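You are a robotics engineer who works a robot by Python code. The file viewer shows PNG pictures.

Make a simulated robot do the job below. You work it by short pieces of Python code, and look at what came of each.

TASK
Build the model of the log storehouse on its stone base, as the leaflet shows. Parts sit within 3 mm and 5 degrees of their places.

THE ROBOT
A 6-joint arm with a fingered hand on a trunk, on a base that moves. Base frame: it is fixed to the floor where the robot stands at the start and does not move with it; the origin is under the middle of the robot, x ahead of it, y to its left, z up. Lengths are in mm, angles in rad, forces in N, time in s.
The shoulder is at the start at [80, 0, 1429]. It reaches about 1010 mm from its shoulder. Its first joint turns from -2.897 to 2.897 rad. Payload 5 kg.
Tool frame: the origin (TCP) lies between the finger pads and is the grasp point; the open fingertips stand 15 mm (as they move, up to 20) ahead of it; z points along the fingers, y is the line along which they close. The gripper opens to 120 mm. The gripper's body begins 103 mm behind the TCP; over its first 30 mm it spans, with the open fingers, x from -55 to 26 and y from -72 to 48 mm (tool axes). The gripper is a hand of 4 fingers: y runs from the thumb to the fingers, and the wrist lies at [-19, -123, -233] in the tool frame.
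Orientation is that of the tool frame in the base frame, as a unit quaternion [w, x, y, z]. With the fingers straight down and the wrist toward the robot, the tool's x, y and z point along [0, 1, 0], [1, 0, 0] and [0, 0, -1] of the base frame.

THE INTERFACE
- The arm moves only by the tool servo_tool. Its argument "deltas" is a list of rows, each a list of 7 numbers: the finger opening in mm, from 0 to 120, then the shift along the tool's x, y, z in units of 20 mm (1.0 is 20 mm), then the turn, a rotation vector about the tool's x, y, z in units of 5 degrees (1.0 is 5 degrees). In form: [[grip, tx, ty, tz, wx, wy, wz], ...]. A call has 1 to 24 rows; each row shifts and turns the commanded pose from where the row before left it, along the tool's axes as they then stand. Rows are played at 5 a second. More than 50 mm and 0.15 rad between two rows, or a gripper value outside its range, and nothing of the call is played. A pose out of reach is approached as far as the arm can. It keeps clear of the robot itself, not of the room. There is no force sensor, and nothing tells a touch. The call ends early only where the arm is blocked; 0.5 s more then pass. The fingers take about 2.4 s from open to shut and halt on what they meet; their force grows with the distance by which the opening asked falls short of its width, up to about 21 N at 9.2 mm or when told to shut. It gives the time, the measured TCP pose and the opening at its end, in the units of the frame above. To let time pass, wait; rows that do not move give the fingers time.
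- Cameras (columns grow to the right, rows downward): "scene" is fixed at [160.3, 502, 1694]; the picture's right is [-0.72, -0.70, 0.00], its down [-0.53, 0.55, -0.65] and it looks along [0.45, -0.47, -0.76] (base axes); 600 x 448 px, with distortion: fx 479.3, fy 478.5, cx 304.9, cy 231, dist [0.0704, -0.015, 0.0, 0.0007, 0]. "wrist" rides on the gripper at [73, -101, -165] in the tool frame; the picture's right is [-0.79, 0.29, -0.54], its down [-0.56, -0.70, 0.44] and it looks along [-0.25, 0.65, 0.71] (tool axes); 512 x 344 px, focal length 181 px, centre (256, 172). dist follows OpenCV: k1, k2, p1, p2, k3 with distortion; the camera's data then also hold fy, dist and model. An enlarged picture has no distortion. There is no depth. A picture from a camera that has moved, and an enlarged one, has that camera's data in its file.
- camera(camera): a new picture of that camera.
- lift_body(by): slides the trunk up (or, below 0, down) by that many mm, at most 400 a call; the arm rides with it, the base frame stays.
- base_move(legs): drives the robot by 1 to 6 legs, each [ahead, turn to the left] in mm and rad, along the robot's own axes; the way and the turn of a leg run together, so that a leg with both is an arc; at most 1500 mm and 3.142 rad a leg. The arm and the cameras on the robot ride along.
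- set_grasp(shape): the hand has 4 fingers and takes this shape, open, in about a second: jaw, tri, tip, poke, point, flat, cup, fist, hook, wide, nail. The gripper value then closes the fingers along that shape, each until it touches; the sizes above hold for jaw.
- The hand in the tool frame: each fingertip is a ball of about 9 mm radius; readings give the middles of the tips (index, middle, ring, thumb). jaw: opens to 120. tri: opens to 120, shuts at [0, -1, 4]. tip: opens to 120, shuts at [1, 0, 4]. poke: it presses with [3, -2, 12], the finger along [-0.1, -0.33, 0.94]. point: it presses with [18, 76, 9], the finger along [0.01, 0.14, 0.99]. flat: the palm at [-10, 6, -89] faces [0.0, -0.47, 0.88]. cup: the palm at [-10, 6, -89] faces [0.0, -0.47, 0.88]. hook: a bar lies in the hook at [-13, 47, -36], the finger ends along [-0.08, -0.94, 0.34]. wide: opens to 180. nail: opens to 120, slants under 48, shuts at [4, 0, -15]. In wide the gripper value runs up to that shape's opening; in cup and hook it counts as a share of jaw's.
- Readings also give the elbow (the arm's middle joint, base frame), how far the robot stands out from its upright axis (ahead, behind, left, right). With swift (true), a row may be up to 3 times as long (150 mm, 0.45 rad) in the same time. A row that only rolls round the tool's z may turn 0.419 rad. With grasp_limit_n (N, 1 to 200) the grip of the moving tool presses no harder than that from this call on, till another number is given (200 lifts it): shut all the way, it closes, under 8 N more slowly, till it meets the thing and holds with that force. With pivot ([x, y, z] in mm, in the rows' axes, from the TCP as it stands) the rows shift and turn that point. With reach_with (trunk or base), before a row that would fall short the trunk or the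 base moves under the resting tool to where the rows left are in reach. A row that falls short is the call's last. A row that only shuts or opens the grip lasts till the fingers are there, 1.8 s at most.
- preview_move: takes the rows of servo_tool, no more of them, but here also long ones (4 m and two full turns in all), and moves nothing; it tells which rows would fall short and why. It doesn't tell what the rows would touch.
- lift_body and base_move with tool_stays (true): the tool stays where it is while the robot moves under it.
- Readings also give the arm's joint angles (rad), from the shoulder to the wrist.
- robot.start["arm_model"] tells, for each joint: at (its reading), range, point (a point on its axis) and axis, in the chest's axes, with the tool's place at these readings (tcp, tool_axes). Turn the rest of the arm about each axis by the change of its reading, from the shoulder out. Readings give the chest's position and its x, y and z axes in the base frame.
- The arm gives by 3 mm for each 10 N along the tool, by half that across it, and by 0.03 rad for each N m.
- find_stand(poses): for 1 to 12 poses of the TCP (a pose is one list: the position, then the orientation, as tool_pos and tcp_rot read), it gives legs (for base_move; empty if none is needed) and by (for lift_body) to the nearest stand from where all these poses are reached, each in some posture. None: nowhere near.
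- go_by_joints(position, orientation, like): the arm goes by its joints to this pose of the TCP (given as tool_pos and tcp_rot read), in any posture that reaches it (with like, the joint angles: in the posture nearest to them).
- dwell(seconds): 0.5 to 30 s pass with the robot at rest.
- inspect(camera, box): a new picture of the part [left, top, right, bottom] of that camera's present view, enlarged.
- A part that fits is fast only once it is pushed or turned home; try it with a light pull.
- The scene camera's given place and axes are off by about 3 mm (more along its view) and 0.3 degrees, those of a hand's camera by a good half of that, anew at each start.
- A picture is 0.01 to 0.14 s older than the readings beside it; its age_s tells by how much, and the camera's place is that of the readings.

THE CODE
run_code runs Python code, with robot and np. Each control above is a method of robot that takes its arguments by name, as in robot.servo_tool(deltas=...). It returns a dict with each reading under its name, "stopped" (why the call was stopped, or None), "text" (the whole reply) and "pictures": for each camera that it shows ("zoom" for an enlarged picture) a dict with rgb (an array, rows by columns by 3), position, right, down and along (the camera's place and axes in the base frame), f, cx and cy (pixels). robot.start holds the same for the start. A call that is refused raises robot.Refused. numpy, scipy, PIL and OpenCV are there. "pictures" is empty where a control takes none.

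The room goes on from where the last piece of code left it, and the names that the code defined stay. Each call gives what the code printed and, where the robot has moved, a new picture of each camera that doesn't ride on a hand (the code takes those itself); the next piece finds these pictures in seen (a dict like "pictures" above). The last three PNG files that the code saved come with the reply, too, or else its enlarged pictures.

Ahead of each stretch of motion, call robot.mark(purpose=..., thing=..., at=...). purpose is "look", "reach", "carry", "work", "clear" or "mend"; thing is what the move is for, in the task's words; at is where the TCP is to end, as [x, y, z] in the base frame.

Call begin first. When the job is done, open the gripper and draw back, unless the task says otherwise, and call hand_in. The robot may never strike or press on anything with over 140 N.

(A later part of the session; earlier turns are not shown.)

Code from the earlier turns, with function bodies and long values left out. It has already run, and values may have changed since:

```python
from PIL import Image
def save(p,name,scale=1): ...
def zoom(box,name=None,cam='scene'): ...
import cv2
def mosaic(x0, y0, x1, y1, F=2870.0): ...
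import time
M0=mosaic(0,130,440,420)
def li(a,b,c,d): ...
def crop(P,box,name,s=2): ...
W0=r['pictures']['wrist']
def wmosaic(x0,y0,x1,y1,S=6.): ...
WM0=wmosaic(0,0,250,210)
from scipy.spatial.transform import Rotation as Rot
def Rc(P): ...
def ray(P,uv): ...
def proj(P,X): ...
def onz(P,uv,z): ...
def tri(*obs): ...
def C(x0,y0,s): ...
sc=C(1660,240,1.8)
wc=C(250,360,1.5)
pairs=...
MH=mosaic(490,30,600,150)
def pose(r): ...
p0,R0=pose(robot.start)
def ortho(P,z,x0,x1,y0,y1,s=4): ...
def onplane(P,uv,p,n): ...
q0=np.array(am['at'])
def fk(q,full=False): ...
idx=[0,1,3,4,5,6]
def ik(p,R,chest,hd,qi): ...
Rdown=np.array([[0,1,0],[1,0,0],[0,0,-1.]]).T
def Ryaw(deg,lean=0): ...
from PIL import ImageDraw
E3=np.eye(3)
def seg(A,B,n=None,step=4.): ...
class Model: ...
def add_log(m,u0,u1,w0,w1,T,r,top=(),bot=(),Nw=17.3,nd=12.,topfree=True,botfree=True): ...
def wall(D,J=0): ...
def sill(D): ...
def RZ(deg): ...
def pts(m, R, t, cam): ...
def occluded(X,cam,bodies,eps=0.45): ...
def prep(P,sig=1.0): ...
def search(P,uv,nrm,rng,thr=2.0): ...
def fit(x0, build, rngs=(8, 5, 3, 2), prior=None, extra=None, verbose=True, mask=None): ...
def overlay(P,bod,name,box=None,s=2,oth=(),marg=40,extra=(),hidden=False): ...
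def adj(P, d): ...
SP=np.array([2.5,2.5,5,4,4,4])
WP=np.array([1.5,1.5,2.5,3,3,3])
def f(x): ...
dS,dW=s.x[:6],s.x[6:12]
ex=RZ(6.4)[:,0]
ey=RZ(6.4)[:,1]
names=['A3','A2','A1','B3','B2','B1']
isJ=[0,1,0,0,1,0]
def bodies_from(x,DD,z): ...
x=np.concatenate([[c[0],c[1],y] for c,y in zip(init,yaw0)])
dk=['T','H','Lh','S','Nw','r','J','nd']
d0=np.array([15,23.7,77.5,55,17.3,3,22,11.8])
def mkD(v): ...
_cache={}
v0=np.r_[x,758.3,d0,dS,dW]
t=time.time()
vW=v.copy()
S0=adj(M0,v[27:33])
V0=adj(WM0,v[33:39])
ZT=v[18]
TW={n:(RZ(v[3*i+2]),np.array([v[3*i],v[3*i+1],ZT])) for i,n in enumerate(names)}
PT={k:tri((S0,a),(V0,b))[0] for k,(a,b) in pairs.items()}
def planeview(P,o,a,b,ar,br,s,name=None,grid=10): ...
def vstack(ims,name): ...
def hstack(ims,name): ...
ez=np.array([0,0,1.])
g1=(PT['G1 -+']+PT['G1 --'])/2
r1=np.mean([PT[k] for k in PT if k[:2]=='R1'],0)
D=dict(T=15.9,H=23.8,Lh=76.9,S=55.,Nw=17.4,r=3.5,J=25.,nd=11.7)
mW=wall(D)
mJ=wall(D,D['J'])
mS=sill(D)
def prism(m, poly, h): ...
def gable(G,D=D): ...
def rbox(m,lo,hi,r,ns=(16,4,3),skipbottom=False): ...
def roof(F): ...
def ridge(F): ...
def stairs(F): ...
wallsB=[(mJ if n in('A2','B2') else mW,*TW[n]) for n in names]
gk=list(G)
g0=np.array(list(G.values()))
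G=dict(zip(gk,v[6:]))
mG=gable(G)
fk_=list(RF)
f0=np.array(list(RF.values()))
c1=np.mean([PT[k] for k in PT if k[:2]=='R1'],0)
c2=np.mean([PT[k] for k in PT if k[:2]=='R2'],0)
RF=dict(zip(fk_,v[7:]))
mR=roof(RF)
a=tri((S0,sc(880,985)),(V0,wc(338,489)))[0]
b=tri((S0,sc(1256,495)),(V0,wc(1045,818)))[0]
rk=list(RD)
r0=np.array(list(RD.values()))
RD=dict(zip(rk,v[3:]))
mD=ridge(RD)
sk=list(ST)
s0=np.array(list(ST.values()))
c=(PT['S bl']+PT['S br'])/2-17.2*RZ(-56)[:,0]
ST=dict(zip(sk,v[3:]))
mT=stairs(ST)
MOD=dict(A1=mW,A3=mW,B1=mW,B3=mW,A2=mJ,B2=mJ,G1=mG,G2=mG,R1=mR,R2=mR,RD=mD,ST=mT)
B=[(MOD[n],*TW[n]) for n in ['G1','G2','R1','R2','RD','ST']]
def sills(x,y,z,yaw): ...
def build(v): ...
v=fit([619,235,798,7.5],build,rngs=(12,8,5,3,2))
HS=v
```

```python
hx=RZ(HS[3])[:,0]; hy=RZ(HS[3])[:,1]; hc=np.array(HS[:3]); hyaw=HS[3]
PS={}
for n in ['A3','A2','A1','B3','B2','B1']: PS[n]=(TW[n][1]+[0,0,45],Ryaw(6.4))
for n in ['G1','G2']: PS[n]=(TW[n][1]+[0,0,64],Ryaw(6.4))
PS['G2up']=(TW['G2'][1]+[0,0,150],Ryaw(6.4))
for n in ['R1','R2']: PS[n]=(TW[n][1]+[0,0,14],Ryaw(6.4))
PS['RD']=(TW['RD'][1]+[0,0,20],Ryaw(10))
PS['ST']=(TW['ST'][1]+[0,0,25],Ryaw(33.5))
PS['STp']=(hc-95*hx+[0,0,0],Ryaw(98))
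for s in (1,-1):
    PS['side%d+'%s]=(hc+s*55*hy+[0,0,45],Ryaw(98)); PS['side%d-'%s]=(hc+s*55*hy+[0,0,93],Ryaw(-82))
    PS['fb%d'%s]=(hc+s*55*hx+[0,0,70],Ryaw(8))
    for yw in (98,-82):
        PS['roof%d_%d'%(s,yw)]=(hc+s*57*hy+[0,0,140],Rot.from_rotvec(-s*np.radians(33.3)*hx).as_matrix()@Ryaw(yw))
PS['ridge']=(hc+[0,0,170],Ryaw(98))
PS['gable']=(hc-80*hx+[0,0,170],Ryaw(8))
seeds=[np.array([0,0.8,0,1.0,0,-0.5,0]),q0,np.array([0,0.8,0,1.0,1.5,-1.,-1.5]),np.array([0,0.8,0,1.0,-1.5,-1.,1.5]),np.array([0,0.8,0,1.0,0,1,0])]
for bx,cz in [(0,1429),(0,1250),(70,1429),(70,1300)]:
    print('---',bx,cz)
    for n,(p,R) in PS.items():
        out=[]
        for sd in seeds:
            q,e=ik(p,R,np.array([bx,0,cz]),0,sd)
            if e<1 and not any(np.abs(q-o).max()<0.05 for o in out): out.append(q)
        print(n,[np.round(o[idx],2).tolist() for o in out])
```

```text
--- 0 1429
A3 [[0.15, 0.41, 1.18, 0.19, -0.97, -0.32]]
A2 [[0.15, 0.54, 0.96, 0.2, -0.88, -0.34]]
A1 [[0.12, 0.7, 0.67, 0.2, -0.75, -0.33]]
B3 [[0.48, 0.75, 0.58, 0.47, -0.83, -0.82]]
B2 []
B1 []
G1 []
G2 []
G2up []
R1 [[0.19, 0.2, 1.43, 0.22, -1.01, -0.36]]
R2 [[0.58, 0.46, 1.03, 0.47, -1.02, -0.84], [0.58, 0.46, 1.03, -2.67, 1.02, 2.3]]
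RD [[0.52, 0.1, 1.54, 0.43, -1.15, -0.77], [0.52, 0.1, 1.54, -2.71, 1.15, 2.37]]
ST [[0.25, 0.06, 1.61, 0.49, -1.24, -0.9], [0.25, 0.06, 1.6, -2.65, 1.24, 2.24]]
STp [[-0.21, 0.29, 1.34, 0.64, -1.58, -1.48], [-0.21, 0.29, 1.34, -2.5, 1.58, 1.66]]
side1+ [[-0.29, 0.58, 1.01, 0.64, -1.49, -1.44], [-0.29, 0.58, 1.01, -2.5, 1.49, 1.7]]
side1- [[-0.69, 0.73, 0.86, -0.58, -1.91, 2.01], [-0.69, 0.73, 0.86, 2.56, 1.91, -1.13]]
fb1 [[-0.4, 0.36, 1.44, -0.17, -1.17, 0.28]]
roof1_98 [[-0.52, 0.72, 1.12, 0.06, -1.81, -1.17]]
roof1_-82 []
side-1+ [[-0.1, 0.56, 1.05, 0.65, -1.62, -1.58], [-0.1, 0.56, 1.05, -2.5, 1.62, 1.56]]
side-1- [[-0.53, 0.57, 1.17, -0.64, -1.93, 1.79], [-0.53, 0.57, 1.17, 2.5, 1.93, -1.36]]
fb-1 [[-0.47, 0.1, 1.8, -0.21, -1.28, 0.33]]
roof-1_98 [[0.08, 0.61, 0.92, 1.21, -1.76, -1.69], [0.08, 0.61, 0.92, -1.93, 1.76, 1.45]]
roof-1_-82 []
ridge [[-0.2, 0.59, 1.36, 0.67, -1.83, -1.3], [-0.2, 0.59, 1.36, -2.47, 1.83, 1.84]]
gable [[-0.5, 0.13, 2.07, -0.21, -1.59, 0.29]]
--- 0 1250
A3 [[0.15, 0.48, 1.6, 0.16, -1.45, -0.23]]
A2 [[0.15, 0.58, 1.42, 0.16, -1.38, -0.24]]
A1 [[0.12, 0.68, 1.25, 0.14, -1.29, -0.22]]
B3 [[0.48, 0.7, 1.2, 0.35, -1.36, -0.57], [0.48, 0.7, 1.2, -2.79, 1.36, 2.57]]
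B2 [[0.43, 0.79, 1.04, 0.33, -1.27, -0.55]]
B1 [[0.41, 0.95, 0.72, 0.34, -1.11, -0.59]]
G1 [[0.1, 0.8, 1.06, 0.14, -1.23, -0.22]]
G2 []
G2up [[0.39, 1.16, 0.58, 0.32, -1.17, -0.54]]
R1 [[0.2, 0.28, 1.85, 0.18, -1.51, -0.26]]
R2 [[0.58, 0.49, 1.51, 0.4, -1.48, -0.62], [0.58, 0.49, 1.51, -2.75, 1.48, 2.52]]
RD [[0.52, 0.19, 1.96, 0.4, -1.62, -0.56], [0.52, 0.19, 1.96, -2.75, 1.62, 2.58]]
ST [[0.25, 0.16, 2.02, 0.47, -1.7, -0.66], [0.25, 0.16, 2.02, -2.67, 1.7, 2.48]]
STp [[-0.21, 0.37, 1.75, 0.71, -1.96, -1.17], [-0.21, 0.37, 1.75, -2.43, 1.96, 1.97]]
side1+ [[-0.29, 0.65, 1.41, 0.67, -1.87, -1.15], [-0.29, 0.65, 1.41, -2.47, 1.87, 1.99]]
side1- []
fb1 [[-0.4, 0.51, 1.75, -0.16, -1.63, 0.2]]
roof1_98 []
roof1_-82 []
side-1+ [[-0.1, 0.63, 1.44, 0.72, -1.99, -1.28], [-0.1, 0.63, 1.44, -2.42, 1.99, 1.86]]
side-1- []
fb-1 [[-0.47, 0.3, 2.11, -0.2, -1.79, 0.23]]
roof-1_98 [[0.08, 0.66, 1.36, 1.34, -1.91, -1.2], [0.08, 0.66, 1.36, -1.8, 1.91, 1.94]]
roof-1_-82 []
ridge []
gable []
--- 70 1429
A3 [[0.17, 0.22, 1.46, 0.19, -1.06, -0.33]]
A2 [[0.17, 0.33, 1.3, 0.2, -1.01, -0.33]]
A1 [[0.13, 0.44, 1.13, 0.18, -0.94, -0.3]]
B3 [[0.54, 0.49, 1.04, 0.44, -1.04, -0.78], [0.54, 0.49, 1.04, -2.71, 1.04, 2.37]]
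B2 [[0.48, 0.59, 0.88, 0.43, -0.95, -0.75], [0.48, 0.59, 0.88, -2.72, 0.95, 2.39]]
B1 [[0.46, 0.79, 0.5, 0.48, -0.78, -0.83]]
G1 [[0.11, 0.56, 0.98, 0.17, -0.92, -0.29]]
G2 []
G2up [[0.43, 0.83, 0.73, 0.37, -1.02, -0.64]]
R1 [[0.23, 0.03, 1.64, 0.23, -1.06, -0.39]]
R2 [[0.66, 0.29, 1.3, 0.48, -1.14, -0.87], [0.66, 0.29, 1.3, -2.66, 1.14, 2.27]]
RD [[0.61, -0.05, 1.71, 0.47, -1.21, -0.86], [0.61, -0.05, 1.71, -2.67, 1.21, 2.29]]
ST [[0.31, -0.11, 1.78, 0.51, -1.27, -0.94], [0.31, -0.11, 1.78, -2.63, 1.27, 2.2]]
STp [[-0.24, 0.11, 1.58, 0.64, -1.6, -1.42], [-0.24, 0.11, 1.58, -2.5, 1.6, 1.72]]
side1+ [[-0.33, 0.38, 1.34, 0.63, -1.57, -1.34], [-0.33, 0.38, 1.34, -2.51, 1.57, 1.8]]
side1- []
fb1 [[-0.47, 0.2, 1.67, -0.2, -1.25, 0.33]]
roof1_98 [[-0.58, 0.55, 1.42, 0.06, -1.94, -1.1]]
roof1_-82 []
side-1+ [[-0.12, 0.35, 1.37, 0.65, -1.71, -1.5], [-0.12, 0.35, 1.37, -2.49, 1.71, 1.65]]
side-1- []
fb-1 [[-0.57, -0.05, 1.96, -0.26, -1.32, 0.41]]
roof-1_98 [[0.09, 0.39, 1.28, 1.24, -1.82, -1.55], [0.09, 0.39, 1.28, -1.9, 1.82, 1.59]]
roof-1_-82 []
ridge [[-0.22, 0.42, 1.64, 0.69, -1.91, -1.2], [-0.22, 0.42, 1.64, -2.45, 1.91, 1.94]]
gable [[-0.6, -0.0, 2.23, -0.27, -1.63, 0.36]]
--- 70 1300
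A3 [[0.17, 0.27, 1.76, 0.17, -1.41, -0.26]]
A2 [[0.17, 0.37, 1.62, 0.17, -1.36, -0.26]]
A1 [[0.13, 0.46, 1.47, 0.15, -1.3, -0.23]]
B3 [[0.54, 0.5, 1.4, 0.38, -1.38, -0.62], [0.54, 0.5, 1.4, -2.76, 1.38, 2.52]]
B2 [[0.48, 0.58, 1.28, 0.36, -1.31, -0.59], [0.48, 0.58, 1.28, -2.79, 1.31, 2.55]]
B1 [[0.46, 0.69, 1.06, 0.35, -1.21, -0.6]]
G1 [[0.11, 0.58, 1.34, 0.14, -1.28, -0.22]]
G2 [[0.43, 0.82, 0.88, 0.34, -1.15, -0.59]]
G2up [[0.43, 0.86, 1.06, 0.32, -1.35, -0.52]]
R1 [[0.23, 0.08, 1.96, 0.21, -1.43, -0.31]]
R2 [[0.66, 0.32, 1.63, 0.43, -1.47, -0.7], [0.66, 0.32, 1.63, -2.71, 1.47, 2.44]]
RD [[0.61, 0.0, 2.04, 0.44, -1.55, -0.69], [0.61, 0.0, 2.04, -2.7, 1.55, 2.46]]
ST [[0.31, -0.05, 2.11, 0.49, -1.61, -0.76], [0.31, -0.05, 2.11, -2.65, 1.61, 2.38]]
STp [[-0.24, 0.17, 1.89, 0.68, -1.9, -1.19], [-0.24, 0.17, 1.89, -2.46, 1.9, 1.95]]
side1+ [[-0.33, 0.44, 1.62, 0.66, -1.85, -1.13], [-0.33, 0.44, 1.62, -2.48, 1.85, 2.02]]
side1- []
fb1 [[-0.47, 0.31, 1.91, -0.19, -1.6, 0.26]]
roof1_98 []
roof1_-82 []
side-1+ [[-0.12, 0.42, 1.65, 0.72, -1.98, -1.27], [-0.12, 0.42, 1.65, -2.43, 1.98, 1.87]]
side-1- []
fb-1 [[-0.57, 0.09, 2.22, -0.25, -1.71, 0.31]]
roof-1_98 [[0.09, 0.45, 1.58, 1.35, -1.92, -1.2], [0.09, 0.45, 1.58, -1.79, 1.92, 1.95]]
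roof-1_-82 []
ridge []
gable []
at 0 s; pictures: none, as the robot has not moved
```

```python
PS['side1-up']=(hc+55*hy+[0,0,135],Ryaw(-82)); PS['side-1-up']=(hc-55*hy+[0,0,135],Ryaw(-82))
PS['ridgeup']=(hc+[0,0,200],Ryaw(98)); PS['roof1up']=(PS['roof1_98'][0]+[0,0,35],PS['roof1_98'][1]); PS['roof-1up']=(PS['roof-1_98'][0]+[0,0,35],PS['roof-1_98'][1])
def okq(p,R,chest,hd=0):
    q,e=ik(p,R,chest,hd,seeds[0])
    return e<0.5 and q[3]>0.35 and abs(q[5])<1.97
zs=np.arange(1160,1565,40)
print(zs)
for bx,by in [(0,0),(40,0),(70,0),(95,0)]:
    print('---',bx,by)
    for n in ['B3','B2','B1','G1','G2','STp','side1+','side-1+','side1-up','side-1-up','roof1up','roof-1up','ridgeup','gable']:
        print('%10s'%n,''.join('#' if okq(*PS[n],np.array([bx,by,z])) else '.' for z in zs))
# robot base outline in the wrist view
for uv in [(105,640),(157,735),(0,600)]:
    print([onz(W0,np.array(uv)/2.5,z) for z in (100,250)])
print(onz(S0,(1700,1730),756),onz(S0,(2630,420),756),onz(V0,(1210,1200),756),onz(V0,(0,635),756))
```

```text
[1160 1200 1240 1280 1320 1360 1400 1440 1480 1520 1560]
--- 0 0
        B3 ########...
        B2 #######....
        B1 ####.......
        G1 #######....
        G2 ##.........
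       STp ...########
    side1+ .#########.
   side-1+ ...#######.
  side1-up ........##.
 side-1-up ........###
   roof1up ......#####
  roof-1up ##########.
   ridgeup ......#####
     gable ....#######
--- 40 0
        B3 #########..
        B2 ########...
        B1 ######.....
        G1 #########..
        G2 #####......
       STp ...########
    side1+ ..#########
   side-1+ ....#######
  side1-up .........##
 side-1-up .........##
   roof1up .......####
  roof-1up .##########
   ridgeup .......####
     gable ....#######
--- 70 0
        B3 ##########.
        B2 #########..
        B1 ########...
        G1 ##########.
        G2 ######.....
       STp ...########
    side1+ ..#########
   side-1+ ....#######
  side1-up .........##
 side-1-up .........##
   roof1up ........###
  roof-1up ..#########
   ridgeup .......####
     gable .....######
--- 95 0
        B3 ##########.
        B2 ##########.
        B1 ########...
        G1 ##########.
        G2 #######....
       STp ...########
    side1+ ...########
   side-1+ ....#######
  side1-up ..........#
 side-1-up ..........#
   roof1up ........###
  roof-1up ...########
   ridgeup .......####
     gable .....######
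[array([287.11, -59.75, 100.  ]), array([ 288.16, -100.31,  250.  ])]
[array([ 204.96, -215.87,  100.  ]), array([ 216.74, -236.04,  250.  ])]
[array([284.25,  86.14, 100.  ]), array([285.66,  26.53, 250.  ])]
[417.48 295.91 756.  ] [ 536.77 -410.66  756.  ] [ 533.96 -424.77  756.  ] [484.23  26.9  756.  ]
at 0 s; pictures: none, as the robot has not moved
```

```python
WF=wmosaic(205,105,365,305)
crop(WF,[0,0,960,1200],'a.png',1)
for t in robot.start['fingertips']:
    X=p0+R0@np.array(t); print(proj(WF,X),proj(adj(WF,vW[33:39]),X),proj(MH,X),proj(adj(MH,vW[27:33]),X))
crop(MH,[40,220,260,500],'b.png',4.5)
```

```text
tile (344, 512, 3) 1087.9 -142.3 -454.3 279.6666666666667 247.66666666666666
[346.55 375.13] [343.29 373.92] [ 90.51 448.7 ] [ 91.44 459.03]
[418.88 424.01] [415.83 422.76] [115.95 423.38] [116.88 433.82]
[501.51 469.66] [498.62 468.39] [151.21 388.62] [152.11 399.17]
[ 146.17 1035.1 ] [ 142.15 1036.5 ] [465.01 598.23] [465.86 608.14]
at 0 s; pictures: a.png, b.png
```

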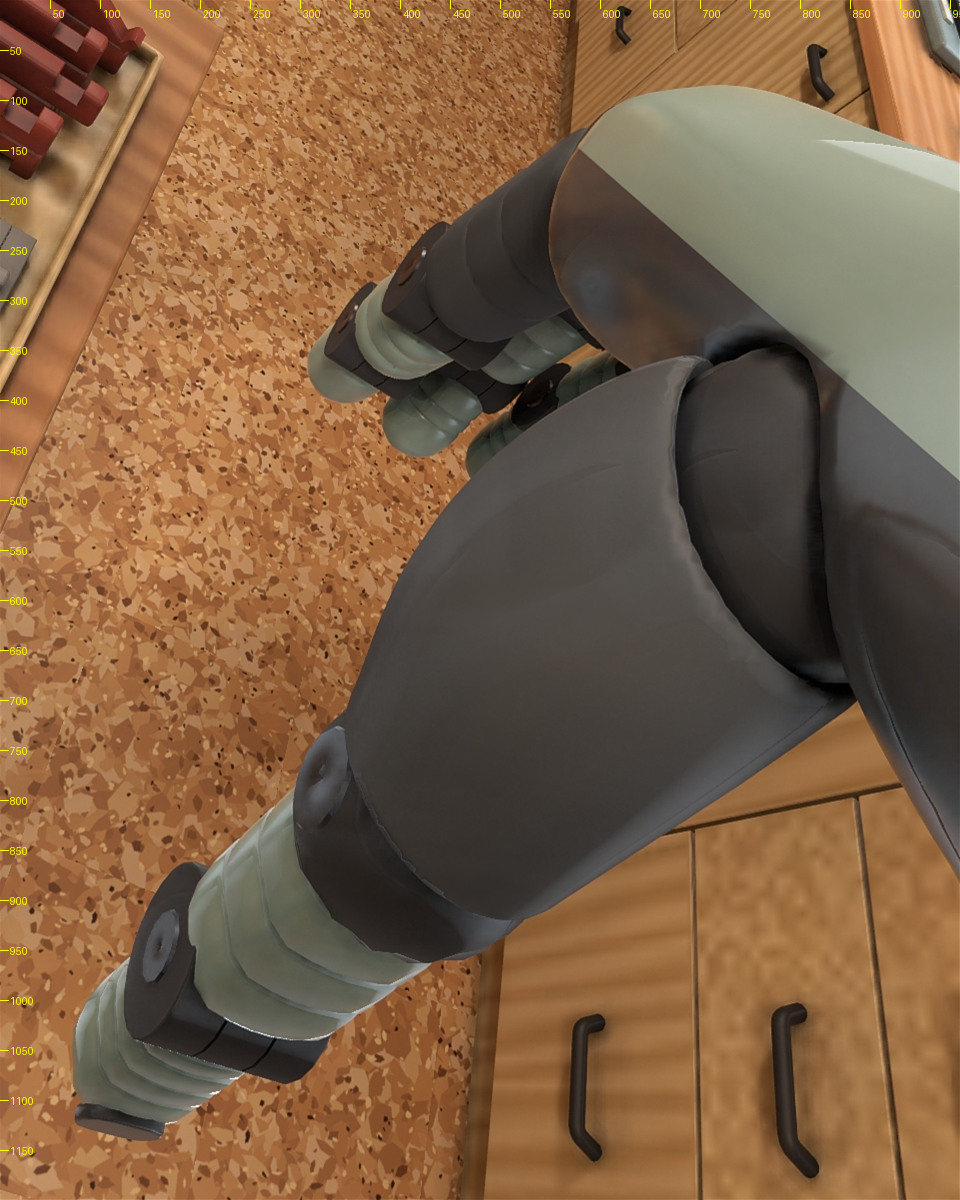

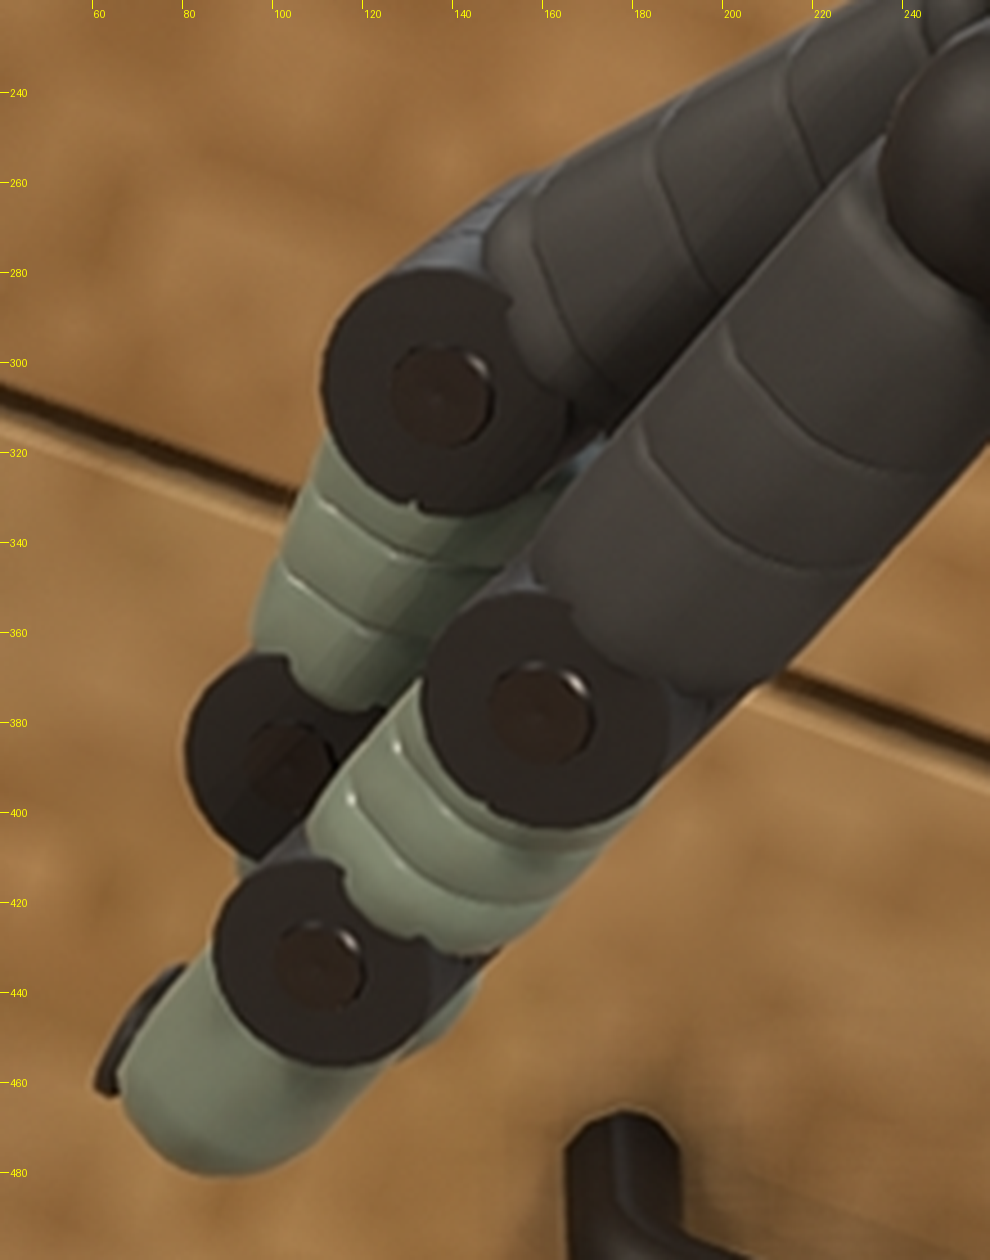

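```python
from scipy.spatial.transform import Slerp
class St: pass
st=St(); st.r=robot.start; st.grip=120.; st.log=[]
def upd(r,tag=''):
    st.r=r; st.p,st.R=pose(r); st.log.append((tag,r['time_s'],st.p.copy(),st.R.copy(),r['gripper_width']))
    if r['stopped']: print('STOPPED',r['stopped'],r['text'])
    return r
upd(robot.start)
def show():
    r=st.r; e=Rot.from_matrix(st.R@Rdown.T)
    print('t',r['time_s'],'p',st.p,'zyx',e.as_euler('ZYX',degrees=True),'grip',r['gripper_width'],'tips',r['fingertips'],'q',r['joint angles'],'chest',r['chest position'])
def curve(P,rad):
    P=[np.array(p,float) for p in P]; out=[P[0]]
    for i in range(1,len(P)-1):
        a,b,c=P[i-1],P[i],P[i+1]; la,lc=np.linalg.norm(a-b),np.linalg.norm(c-b)
        ri=rad[i-1] if hasattr(rad,'__len__') else (rad,rad)
        s=b+(a-b)/la*min(ri[0],la*(1 if i==1 else .5)); e=b+(c-b)/lc*min(ri[1],lc*(1 if i==len(P)-2 else .5))
        for t in np.linspace(0,1,20): out.append((1-t)**2*s+2*t*(1-t)*b+t*t*e)
    out.append(P[-1]); out=np.array(out)
    L=np.r_[0,np.cumsum(np.linalg.norm(np.diff(out,axis=0),axis=1)+1e-9)]
    return (lambda s:np.array([np.interp(s*L[-1],L,out[:,k]) for k in range(3)])),L[-1]
def plan(p,R=None,via=(),rad=40,grip=None,gspan=(0,1),rspan=(0,1),v=38,n=None,p0=None,R0=None,wmax=0.125):
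    p0=st.p if p0 is None else p0; R0=st.R if R0 is None else R0; R=R0 if R is None else R
    c,L=curve([p0,*via,p],rad); rv=Rot.from_matrix(R0.T@R).as_rotvec(); ang=np.linalg.norm(rv)
    g0=st.grip; g1=g0 if grip is None else grip
    def mk(n):
        rows=[];pp,RR=p0,R0; poses=[]
        for i in range(1,n+1):
            t=i/n; s=0.25*t+0.75*t*t*(3-2*t)
            a=np.clip((s-rspan[0])/(rspan[1]-rspan[0]),0,1); g=np.clip((s-gspan[0])/(gspan[1]-gspan[0]),0,1)
            pn=c(s); Rn=R0@Rot.from_rotvec(rv*a).as_matrix()
            rows.append([float(g0+(g1-g0)*g),*(RR.T@(pn-pp)/20),*(Rot.from_matrix(RR.T@Rn).as_rotvec()/np.radians(5))]); pp,RR=pn,Rn; poses.append((pn,Rn))
        return np.array(rows),poses
    for k in ([n] if n else range(1,60)):
        rows,poses=mk(k)
        if np.linalg.norm(rows[:,1:4],axis=1).max()*20<=v and np.linalg.norm(rows[:,4:],axis=1).max()*np.radians(5)<=wmax: break
    plan.poses=poses
    return rows
def play(rows,tag='',**kw):
    rows=np.array(rows)
    for i in range(0,len(rows),24):
        r=upd(robot.servo_tool(deltas=rows[i:i+24].tolist(),**kw),tag); st.grip=float(rows[min(i+23,len(rows)-1),0])
        if r['stopped']: break
    show(); return r
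def go(p,R=None,tag='',**kw):
    rows=plan(p,R,**kw); Rt=plan.poses[-1][1]; r=play(rows,tag)
    print('rows',len(rows),'miss',st.p-p,'deg',np.degrees(Rot.from_matrix(st.R@Rt.T).as_rotvec())); return r
def mark(purpose,thing,at): robot.mark(purpose=purpose,thing=thing,at=[float(a) for a in at])
tgt=TW['A3'][1]+[0,0,47.6+32]
mark('reach','side wall (step 2)',TW['A3'][1]+[0,0,44])
upd(robot.set_grasp(shape='tip')); show()
upd(robot.base_move(legs=[[75,0]])); show(); print(st.r['robot x, y, heading'],st.r['stands out'])
rows=plan(tgt,Ryaw(6.4),via=[tgt+[0,0,70]],rad=70,grip=24,gspan=(0.1,0.9))
print(len(rows),robot.preview_move(deltas=rows.tolist())['text'])
```

```text
t 0.9 p [ 395.8 -444.5 1083.8] zyx [0.16 0.08 0.08] grip 115.6 tips [[0.2, 63.6, 5.2], [-11.6, -3.5, -48.8], [-33.2, -7.3, -63.4], [-1.0, -69.8, 2.5]] q [1.176, 0.532, 0.0, 1.847, 0.656, -2.0, -0.778] chest [0.8, -0.7, 1428.9]
t 2.6 p [ 468.3 -443.7 1084.1] zyx [ 0.24 -0.08 -0.08] grip 115.6 tips [[0.2, 63.6, 5.2], [-12.1, -4.1, -55.3], [-32.7, -8.4, -65.1], [-1.0, -69.8, 2.5]] q [1.175, 0.532, 0.0, 1.847, 0.656, -2.002, -0.778] chest [70.2, -0.2, 1429.2]
[74.1, 0.5, 0.006] [471.0, 296.0, 338.0, 521.0]
21 every row is in reach
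fingertips at the last pose, as now bent (base frame): [[797.0, -38.0, 833.0], [731.0, -59.0, 893.0], [729.0, -80.0, 903.0], [664.0, -54.0, 836.0]]
at 3 s; pictures: scene
```

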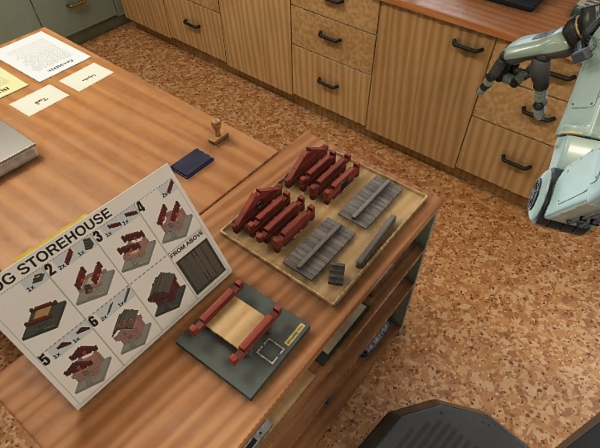

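```python
VIEWS=[]
def wshot(box,tag):
    P=wmosaic(*box); P['tool']=(st.p.copy(),st.R.copy()); P['tag']=tag; P['tips']=np.array(st.r['fingertips']); VIEWS.append(P)
    print('cam in tool',st.R.T@(P['position']-st.p),np.degrees(Rot.from_matrix((st.R.T@Rc(P))@(R0.T@Rc(W0)).T).as_rotvec()))
    return P
WM1=wshot((0,0,250,240),'base moved')
go(tgt,Ryaw(6.4),via=[tgt+[0,0,70]],rad=70,grip=24,gspan=(0.1,0.9))
W=robot.camera(camera='wrist')['pictures']['wrist']; save(W,'a.png',2.5)
p=zoom([200,90,380,260],'b.png')
```

```text
tile (344, 512, 3) 1087.9 548.0 -64.2 164.66666666666669 182.66666666666666
cam in tool [  74.39  -98.85 -164.85] [ 0.17  0.09 -0.14]
t 7.2 p [733.2 -46.1 838.9] zyx [6.49 0.16 0.01] grip 23.8 tips [[0.9, 19.7, 5.4], [-11.1, -4.2, -55.5], [-32.7, -8.4, -65.1], [-0.4, -22.0, 3.0]] q [0.173, 0.223, 0.0, 1.555, 0.185, -1.161, -0.304] chest [72.9, 0.6, 1429.9]
rows 21 miss [ 1.76  0.8  -0.04] deg [-0.01  0.16  0.09]
at 7 s; pictures: scene, a.png, b.png
```

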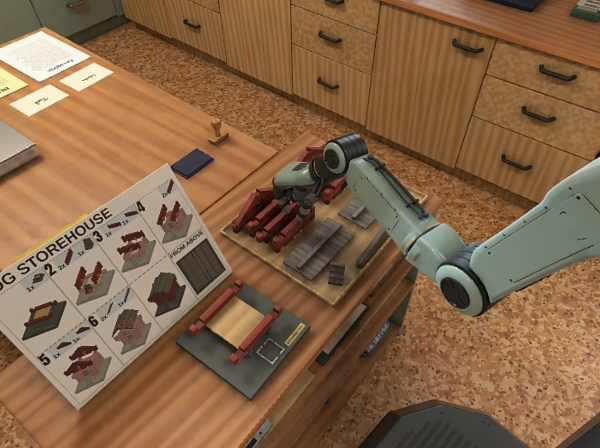

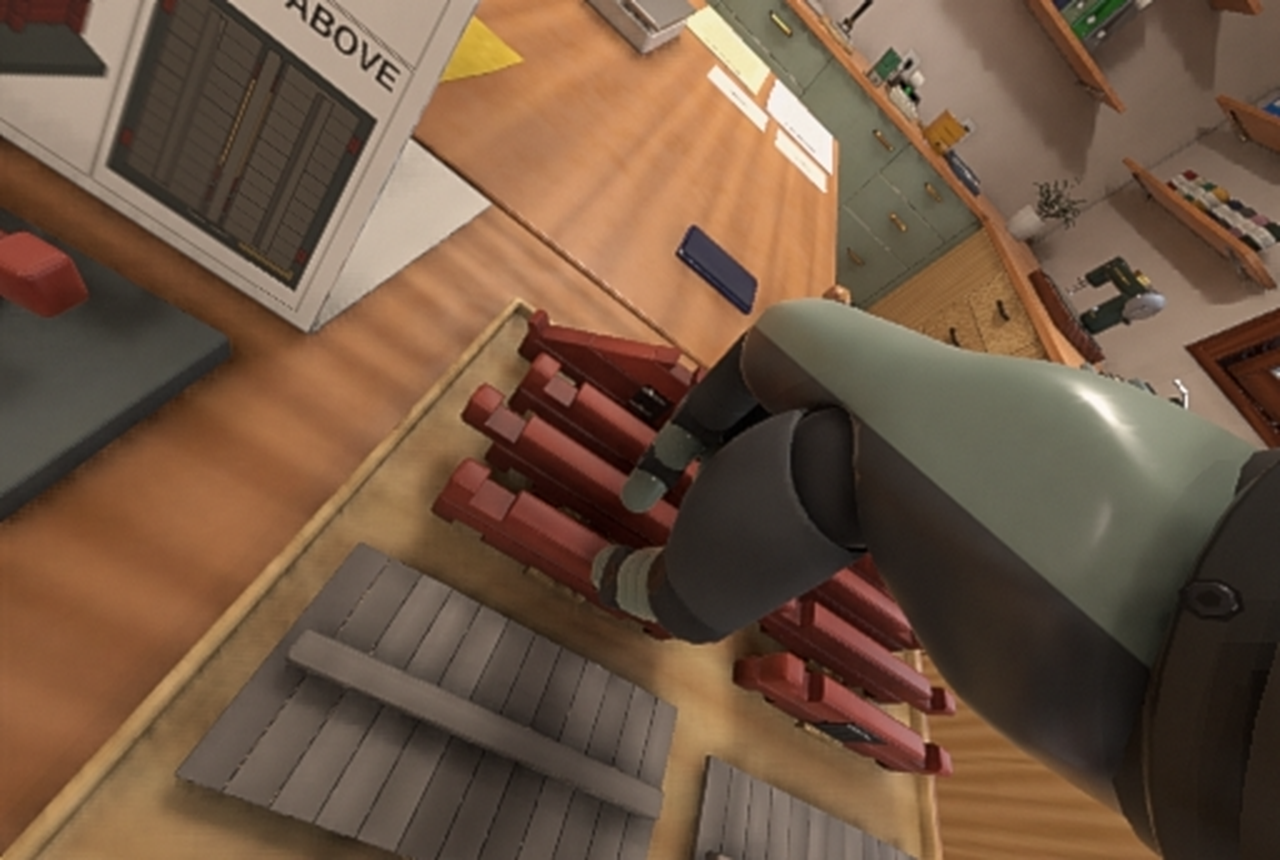

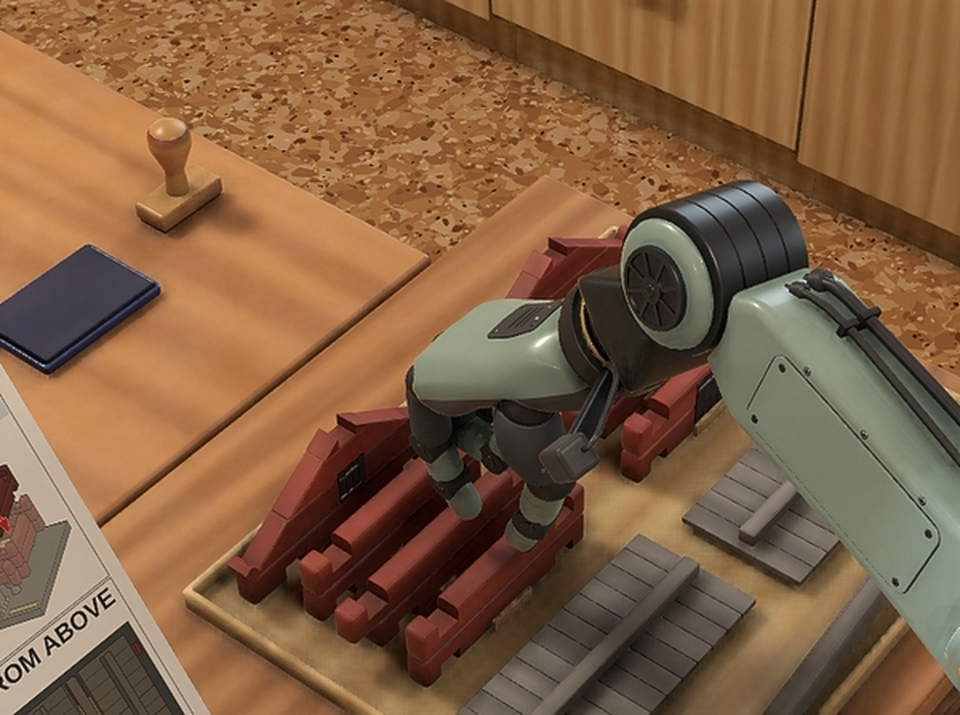

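```python
WM2=wshot((0,60,400,344),'over A3')
SM=mosaic(225,140,345,260)
crop(SM,[0,0,719,719],'a.png',1.8)
crop(WM2,[1000,300,2000,1250],'b.png',1.3)
def handmask(P,tipsonly=False):
    # rough mask of the hand in the wrist picture (pinch shape)
    poly=np.array([[300,322],[296,135],[262,172],[244,190],[248,207],[262,207],[264,216],[238,215],[234,235],[262,252],[285,260],[305,250],[345,222],[385,285],[450,320],[460,344],[512,344],[512,170],[440,145],[385,133],[330,115],[300,120]],float)[1:]
    S=P['f']/181.3; q=(poly-[256,172])*S+[P['cx'],P['cy']]
    m=np.zeros(P['rgb'].shape[:2],np.uint8); cv2.fillPoly(m,[q.astype(np.int32)],1); P['mask']=cv2.dilate(m,np.ones((15,15)))>0
handmask(WM2)
alln=list(MOD)
def traybodies(ns=None): return [(MOD[n],*TW[n]) for n in (ns or alln)]
for P in (WM1,WM2):
    def build(v): return [(adj(P,v),traybodies(),[])]
    v=fit(vW[33:39],build,rngs=(16,10,5,3,2)); print(v,fit.sd); P['d']=v
overlay(adj(WM2,WM2['d']),traybodies(),'c.png',s=0.7)
print(vW[33:39])
```

```text
tile (344, 512, 3) 1087.9 -352.3 -688.4 314.6666666666667 286.6666666666667
cam in tool [  73.95  -99.15 -166.01] [ 0.13  0.08 -0.37]
n 1407 rms 0.38 per view 
[ 0.26 -0.33  0.29 -3.22  0.95  1.87] [0.26 0.23 0.19 0.32 0.46 0.25]
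n 777 rms 0.49 per view 
[ 0.19  2.2   0.05 -1.93  5.13  3.89] [0.1  0.13 0.07 0.5  0.37 0.19]
[ 0.41 -0.54  0.52 -3.2   1.39  0.93]
at 7 s; pictures: a.png, b.png, c.png
```

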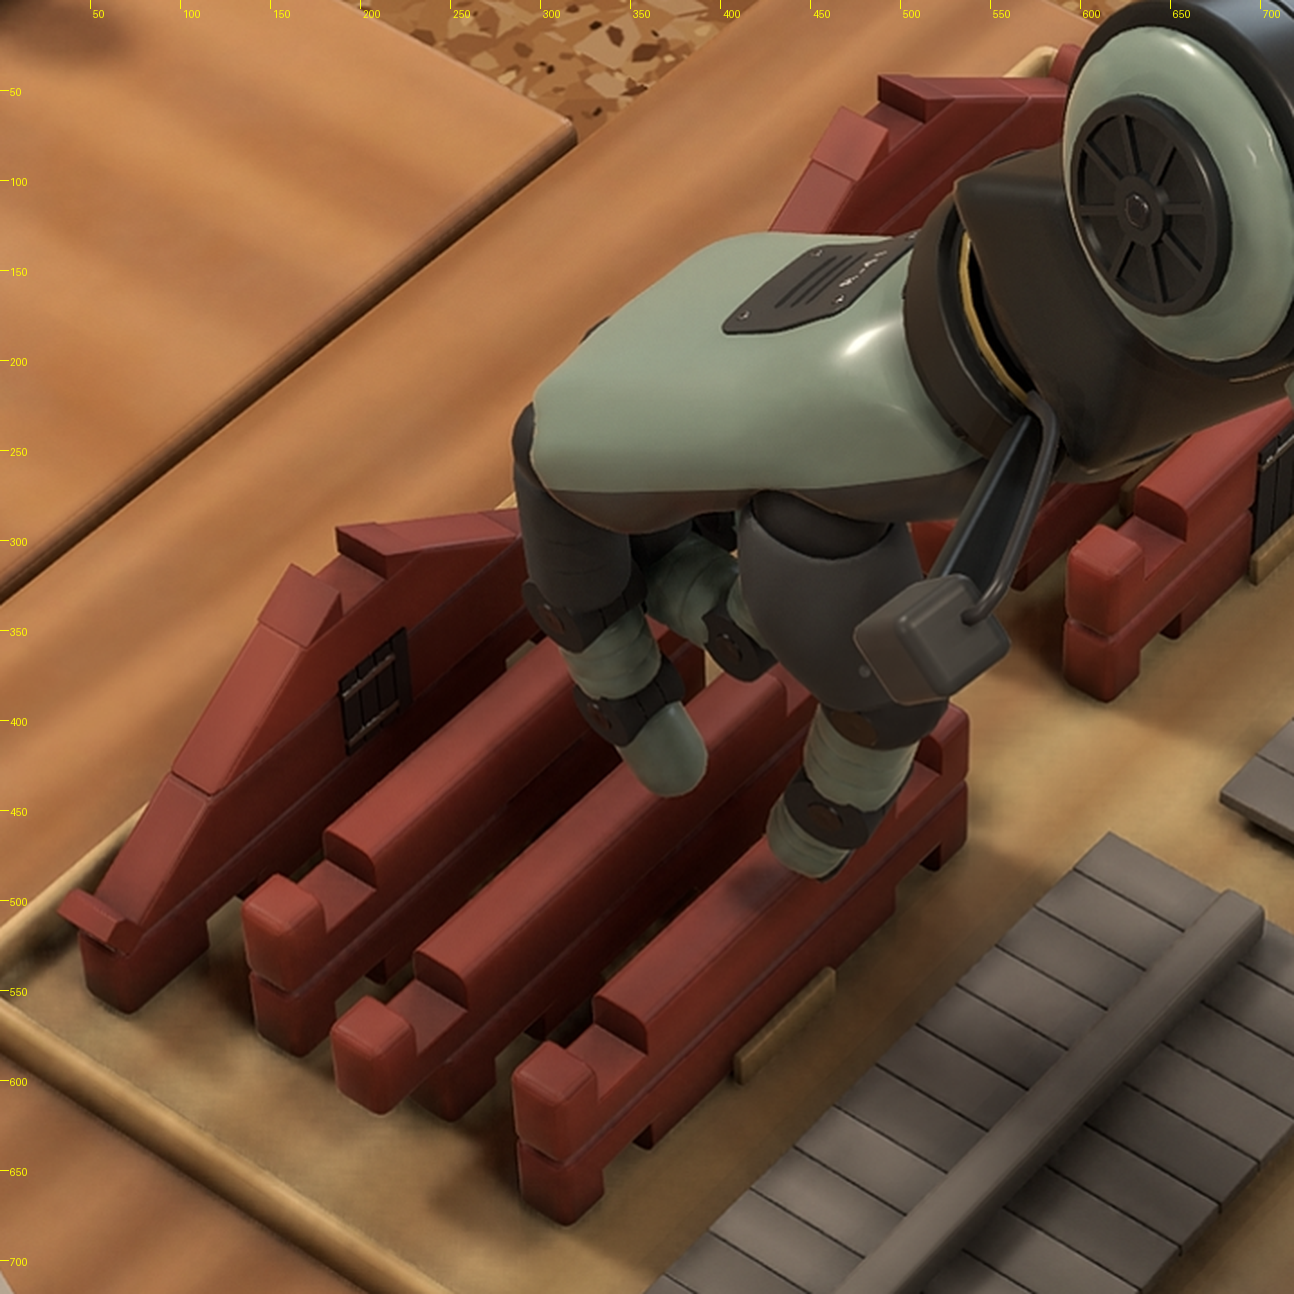

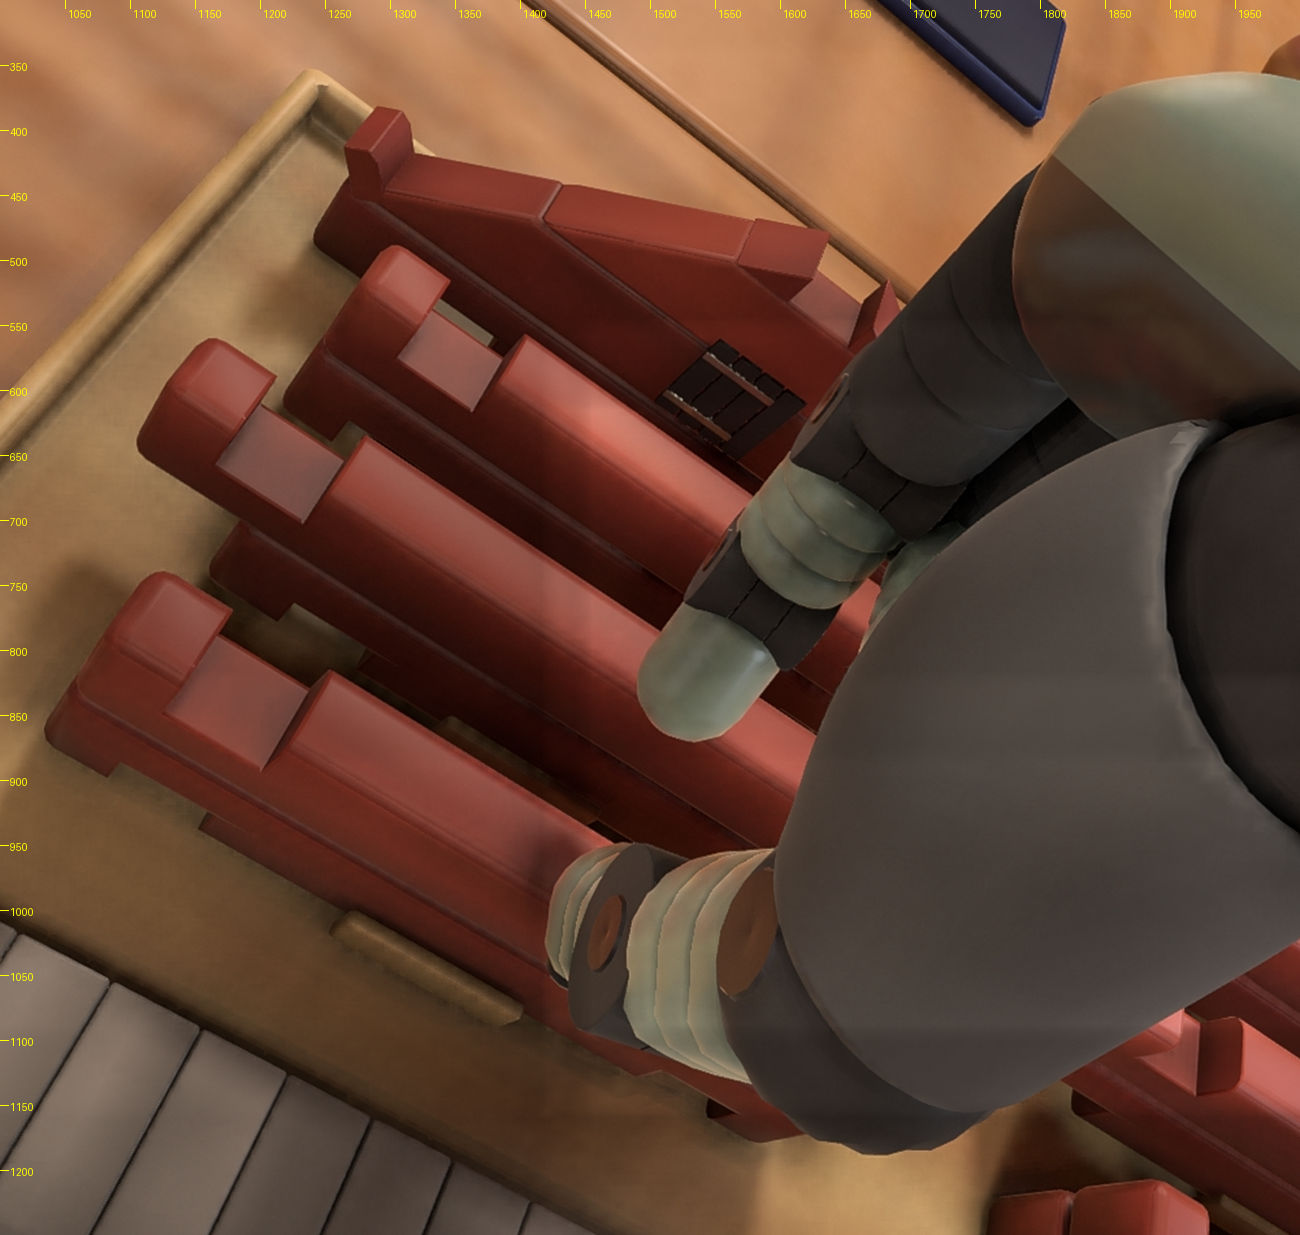

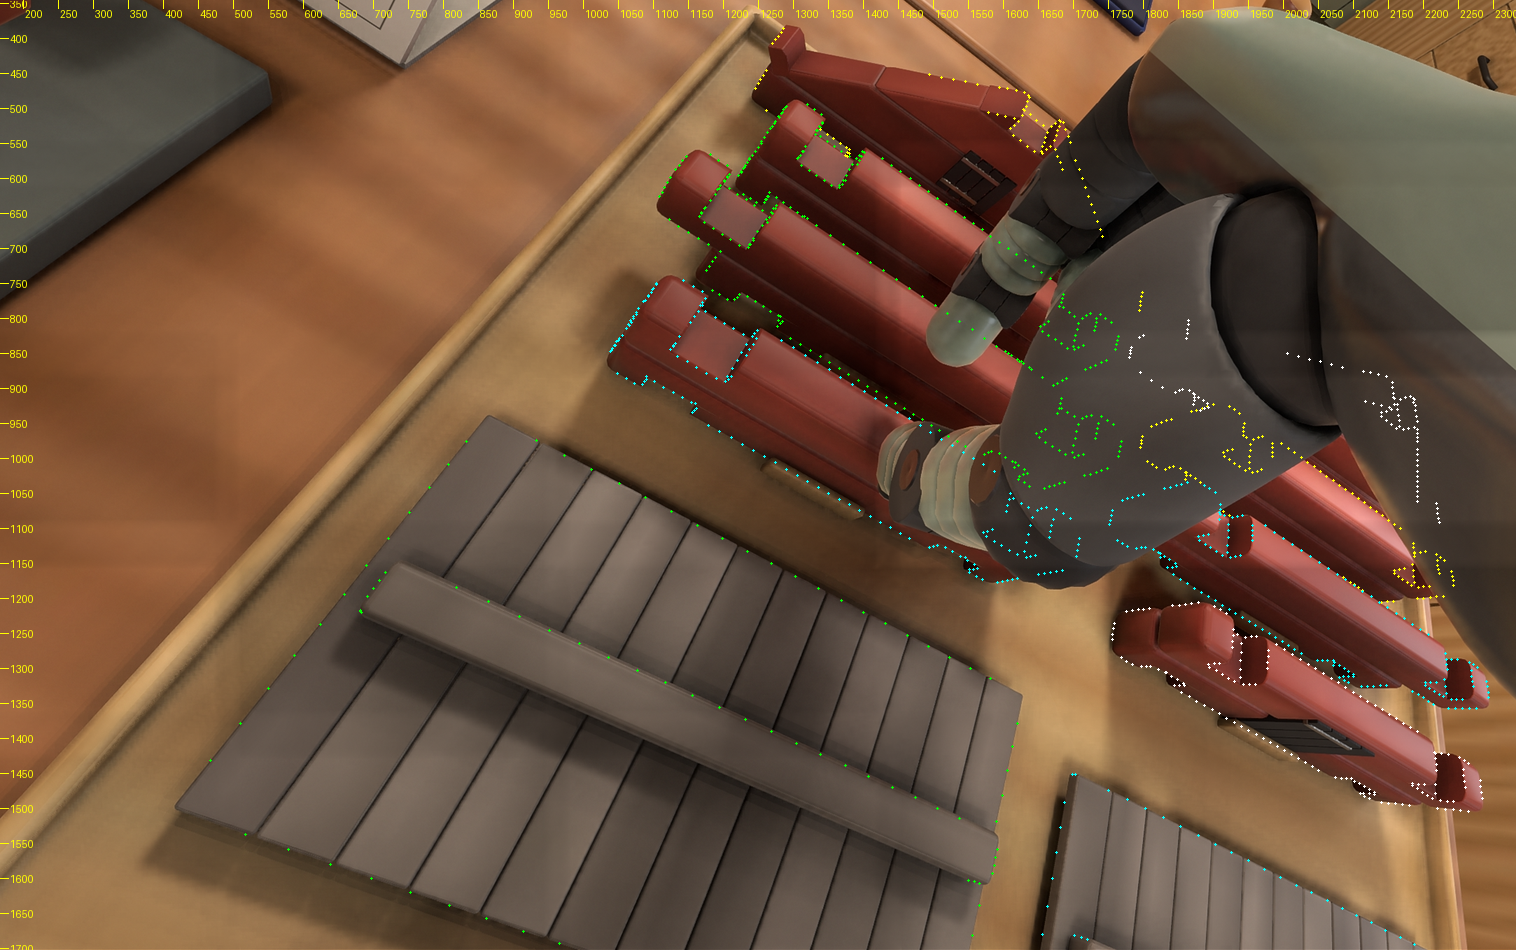

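```python
def yaw_of(R): return np.degrees(np.arctan2(R[1,0],R[0,0]))
dk=['T','H','Lh','S','Nw','r','J','nd']
ns=['A3','A2','A1','B3','B2','B1','G1','G2','R1','R2','RD','ST']
_c={}
def models(vd):
    key=tuple(vd)
    if key not in _c:
        if len(_c)>40:_c.clear()
        DD=dict(zip(dk,vd[:8])); a=wall(DD); b=wall(DD,DD['J']); g=gable(dict(zip(gk,vd[8:16])),DD); rf=roof(dict(zip(fk_,vd[16:22])))
        _c[key]=dict(A1=a,A3=a,B1=a,B3=a,A2=b,B2=b,G1=g,G2=g,R1=rf,R2=rf,RD=mD,ST=mT)
    return _c[key]
def build(v):
    ms=models(v[50:72])
    B=[(ms[n],RZ(v[3*i+2]),np.array([v[3*i],v[3*i+1],v[37] if n in('R1','R2') else v[36]])) for i,n in enumerate(ns)]
    return [(adj(M0,v[38:44]),B,[])]+[(adj(P,v[44:50]),B,[]) for P in (WM0,WM1,WM2)]
vd0=np.r_[[D[k] for k in dk],[G[k] for k in gk],[RF[k] for k in fk_]]
v0=np.r_[np.concatenate([[*TW[n][1][:2],yaw_of(TW[n][0])] for n in ns]),ZT,TW['R1'][1][2],vW[27:39],vd0]
WM2['k']=1.5
t=time.time()
v=fit(v0,build,rngs=(10,5,3,2),prior=lambda v:np.r_[v[38:44]/SP*0.7,v[44:50]/WP*0.7,(v[50:]-vd0)*0.5]); print(time.time()-t)
for i,n in enumerate(ns): print(n,v[3*i:3*i+3],fit.sd[3*i:3*i+3])
print(v[36:38],fit.sd[36:38]); print(v[38:44],fit.sd[38:44]); print(v[44:50],fit.sd[44:50]); print(dict(zip(dk+gk+fk_,v[50:].round(2).tolist())))
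vJ=v.copy()
for P in (WM0,WM1,WM2):
    Bq=build(vJ)[0][1]
    w=fit(vJ[44:50],lambda w:[(adj(P,w),Bq,[])],rngs=(3,2)); print(w-vJ[44:50])
```

```text
n 5175 rms 0.39 per view 
25.61572551727295
A3 [720.65 -49.86  96.22] [1.71 1.51 0.04]
A2 [762.56 -55.35  96.24] [1.72 1.52 0.04]
A1 [802.32 -40.92  96.26] [1.73 1.52 0.05]
B3 [ 743.53 -258.77   96.21] [1.75 1.54 0.04]
B2 [ 783.27 -244.42  -83.72] [1.76 1.55 0.04]
B1 [ 825.19 -249.91   96.24] [1.77 1.56 0.06]
G1 [843.17 -36.46  96.3 ] [1.75 1.53 0.09]
G2 [ 866.01 -245.51   96.23] [1.78 1.56 0.1 ]
R1 [639.91 -58.7   96.27] [1.68 1.49 0.04]
R2 [ 649.6  -272.     96.16] [1.72 1.53 0.05]
RD [ 550.91 -170.22   99.9 ] [1.68 1.49 0.05]
ST [551.34 -19.92 -56.57] [1.65 1.48 0.15]
[764.65 775.53] [2.49 2.49]
[  8.41   1.06 -12.77   3.51   0.44   0.71] [1.58 1.68 2.2  0.46 0.56 0.37]
[  2.17   8.11 -11.69  -3.43   2.4    4.45] [1.51 1.69 2.4  0.28 0.27 0.25]
{'T': 15.83, 'H': 23.8, 'Lh': 77.01, 'S': 55.04, 'Nw': 17.36, 'r': 3.51, 'J': 25.01, 'nd': 11.61, 'ua': 7.68, 'wa': 78.43, 'sl': 33.22, 'wn': 70.44, 'Lg': 91.96, 'uh': 85.23, 'hh': 9.7, 'hw': 6.04, 'L': 92.94, 'W': 43.87, 't': 0.33, 'bl': 87.97, 'bw': 5.74, 'bh': 10.88}
n 1381 rms 0.3 per view 
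[ 0.47 -0.31 -0.1   0.    0.04 -1.5 ]
n 1416 rms 0.34 per view 
[ 0.1  -0.2  -0.07 -0.14 -0.12 -0.23]
n 786 rms 0.39 per view 
[-0.74  0.34  0.27  1.28  3.02  1.35]
at 7 s; pictures: none, as the robot has not moved
```

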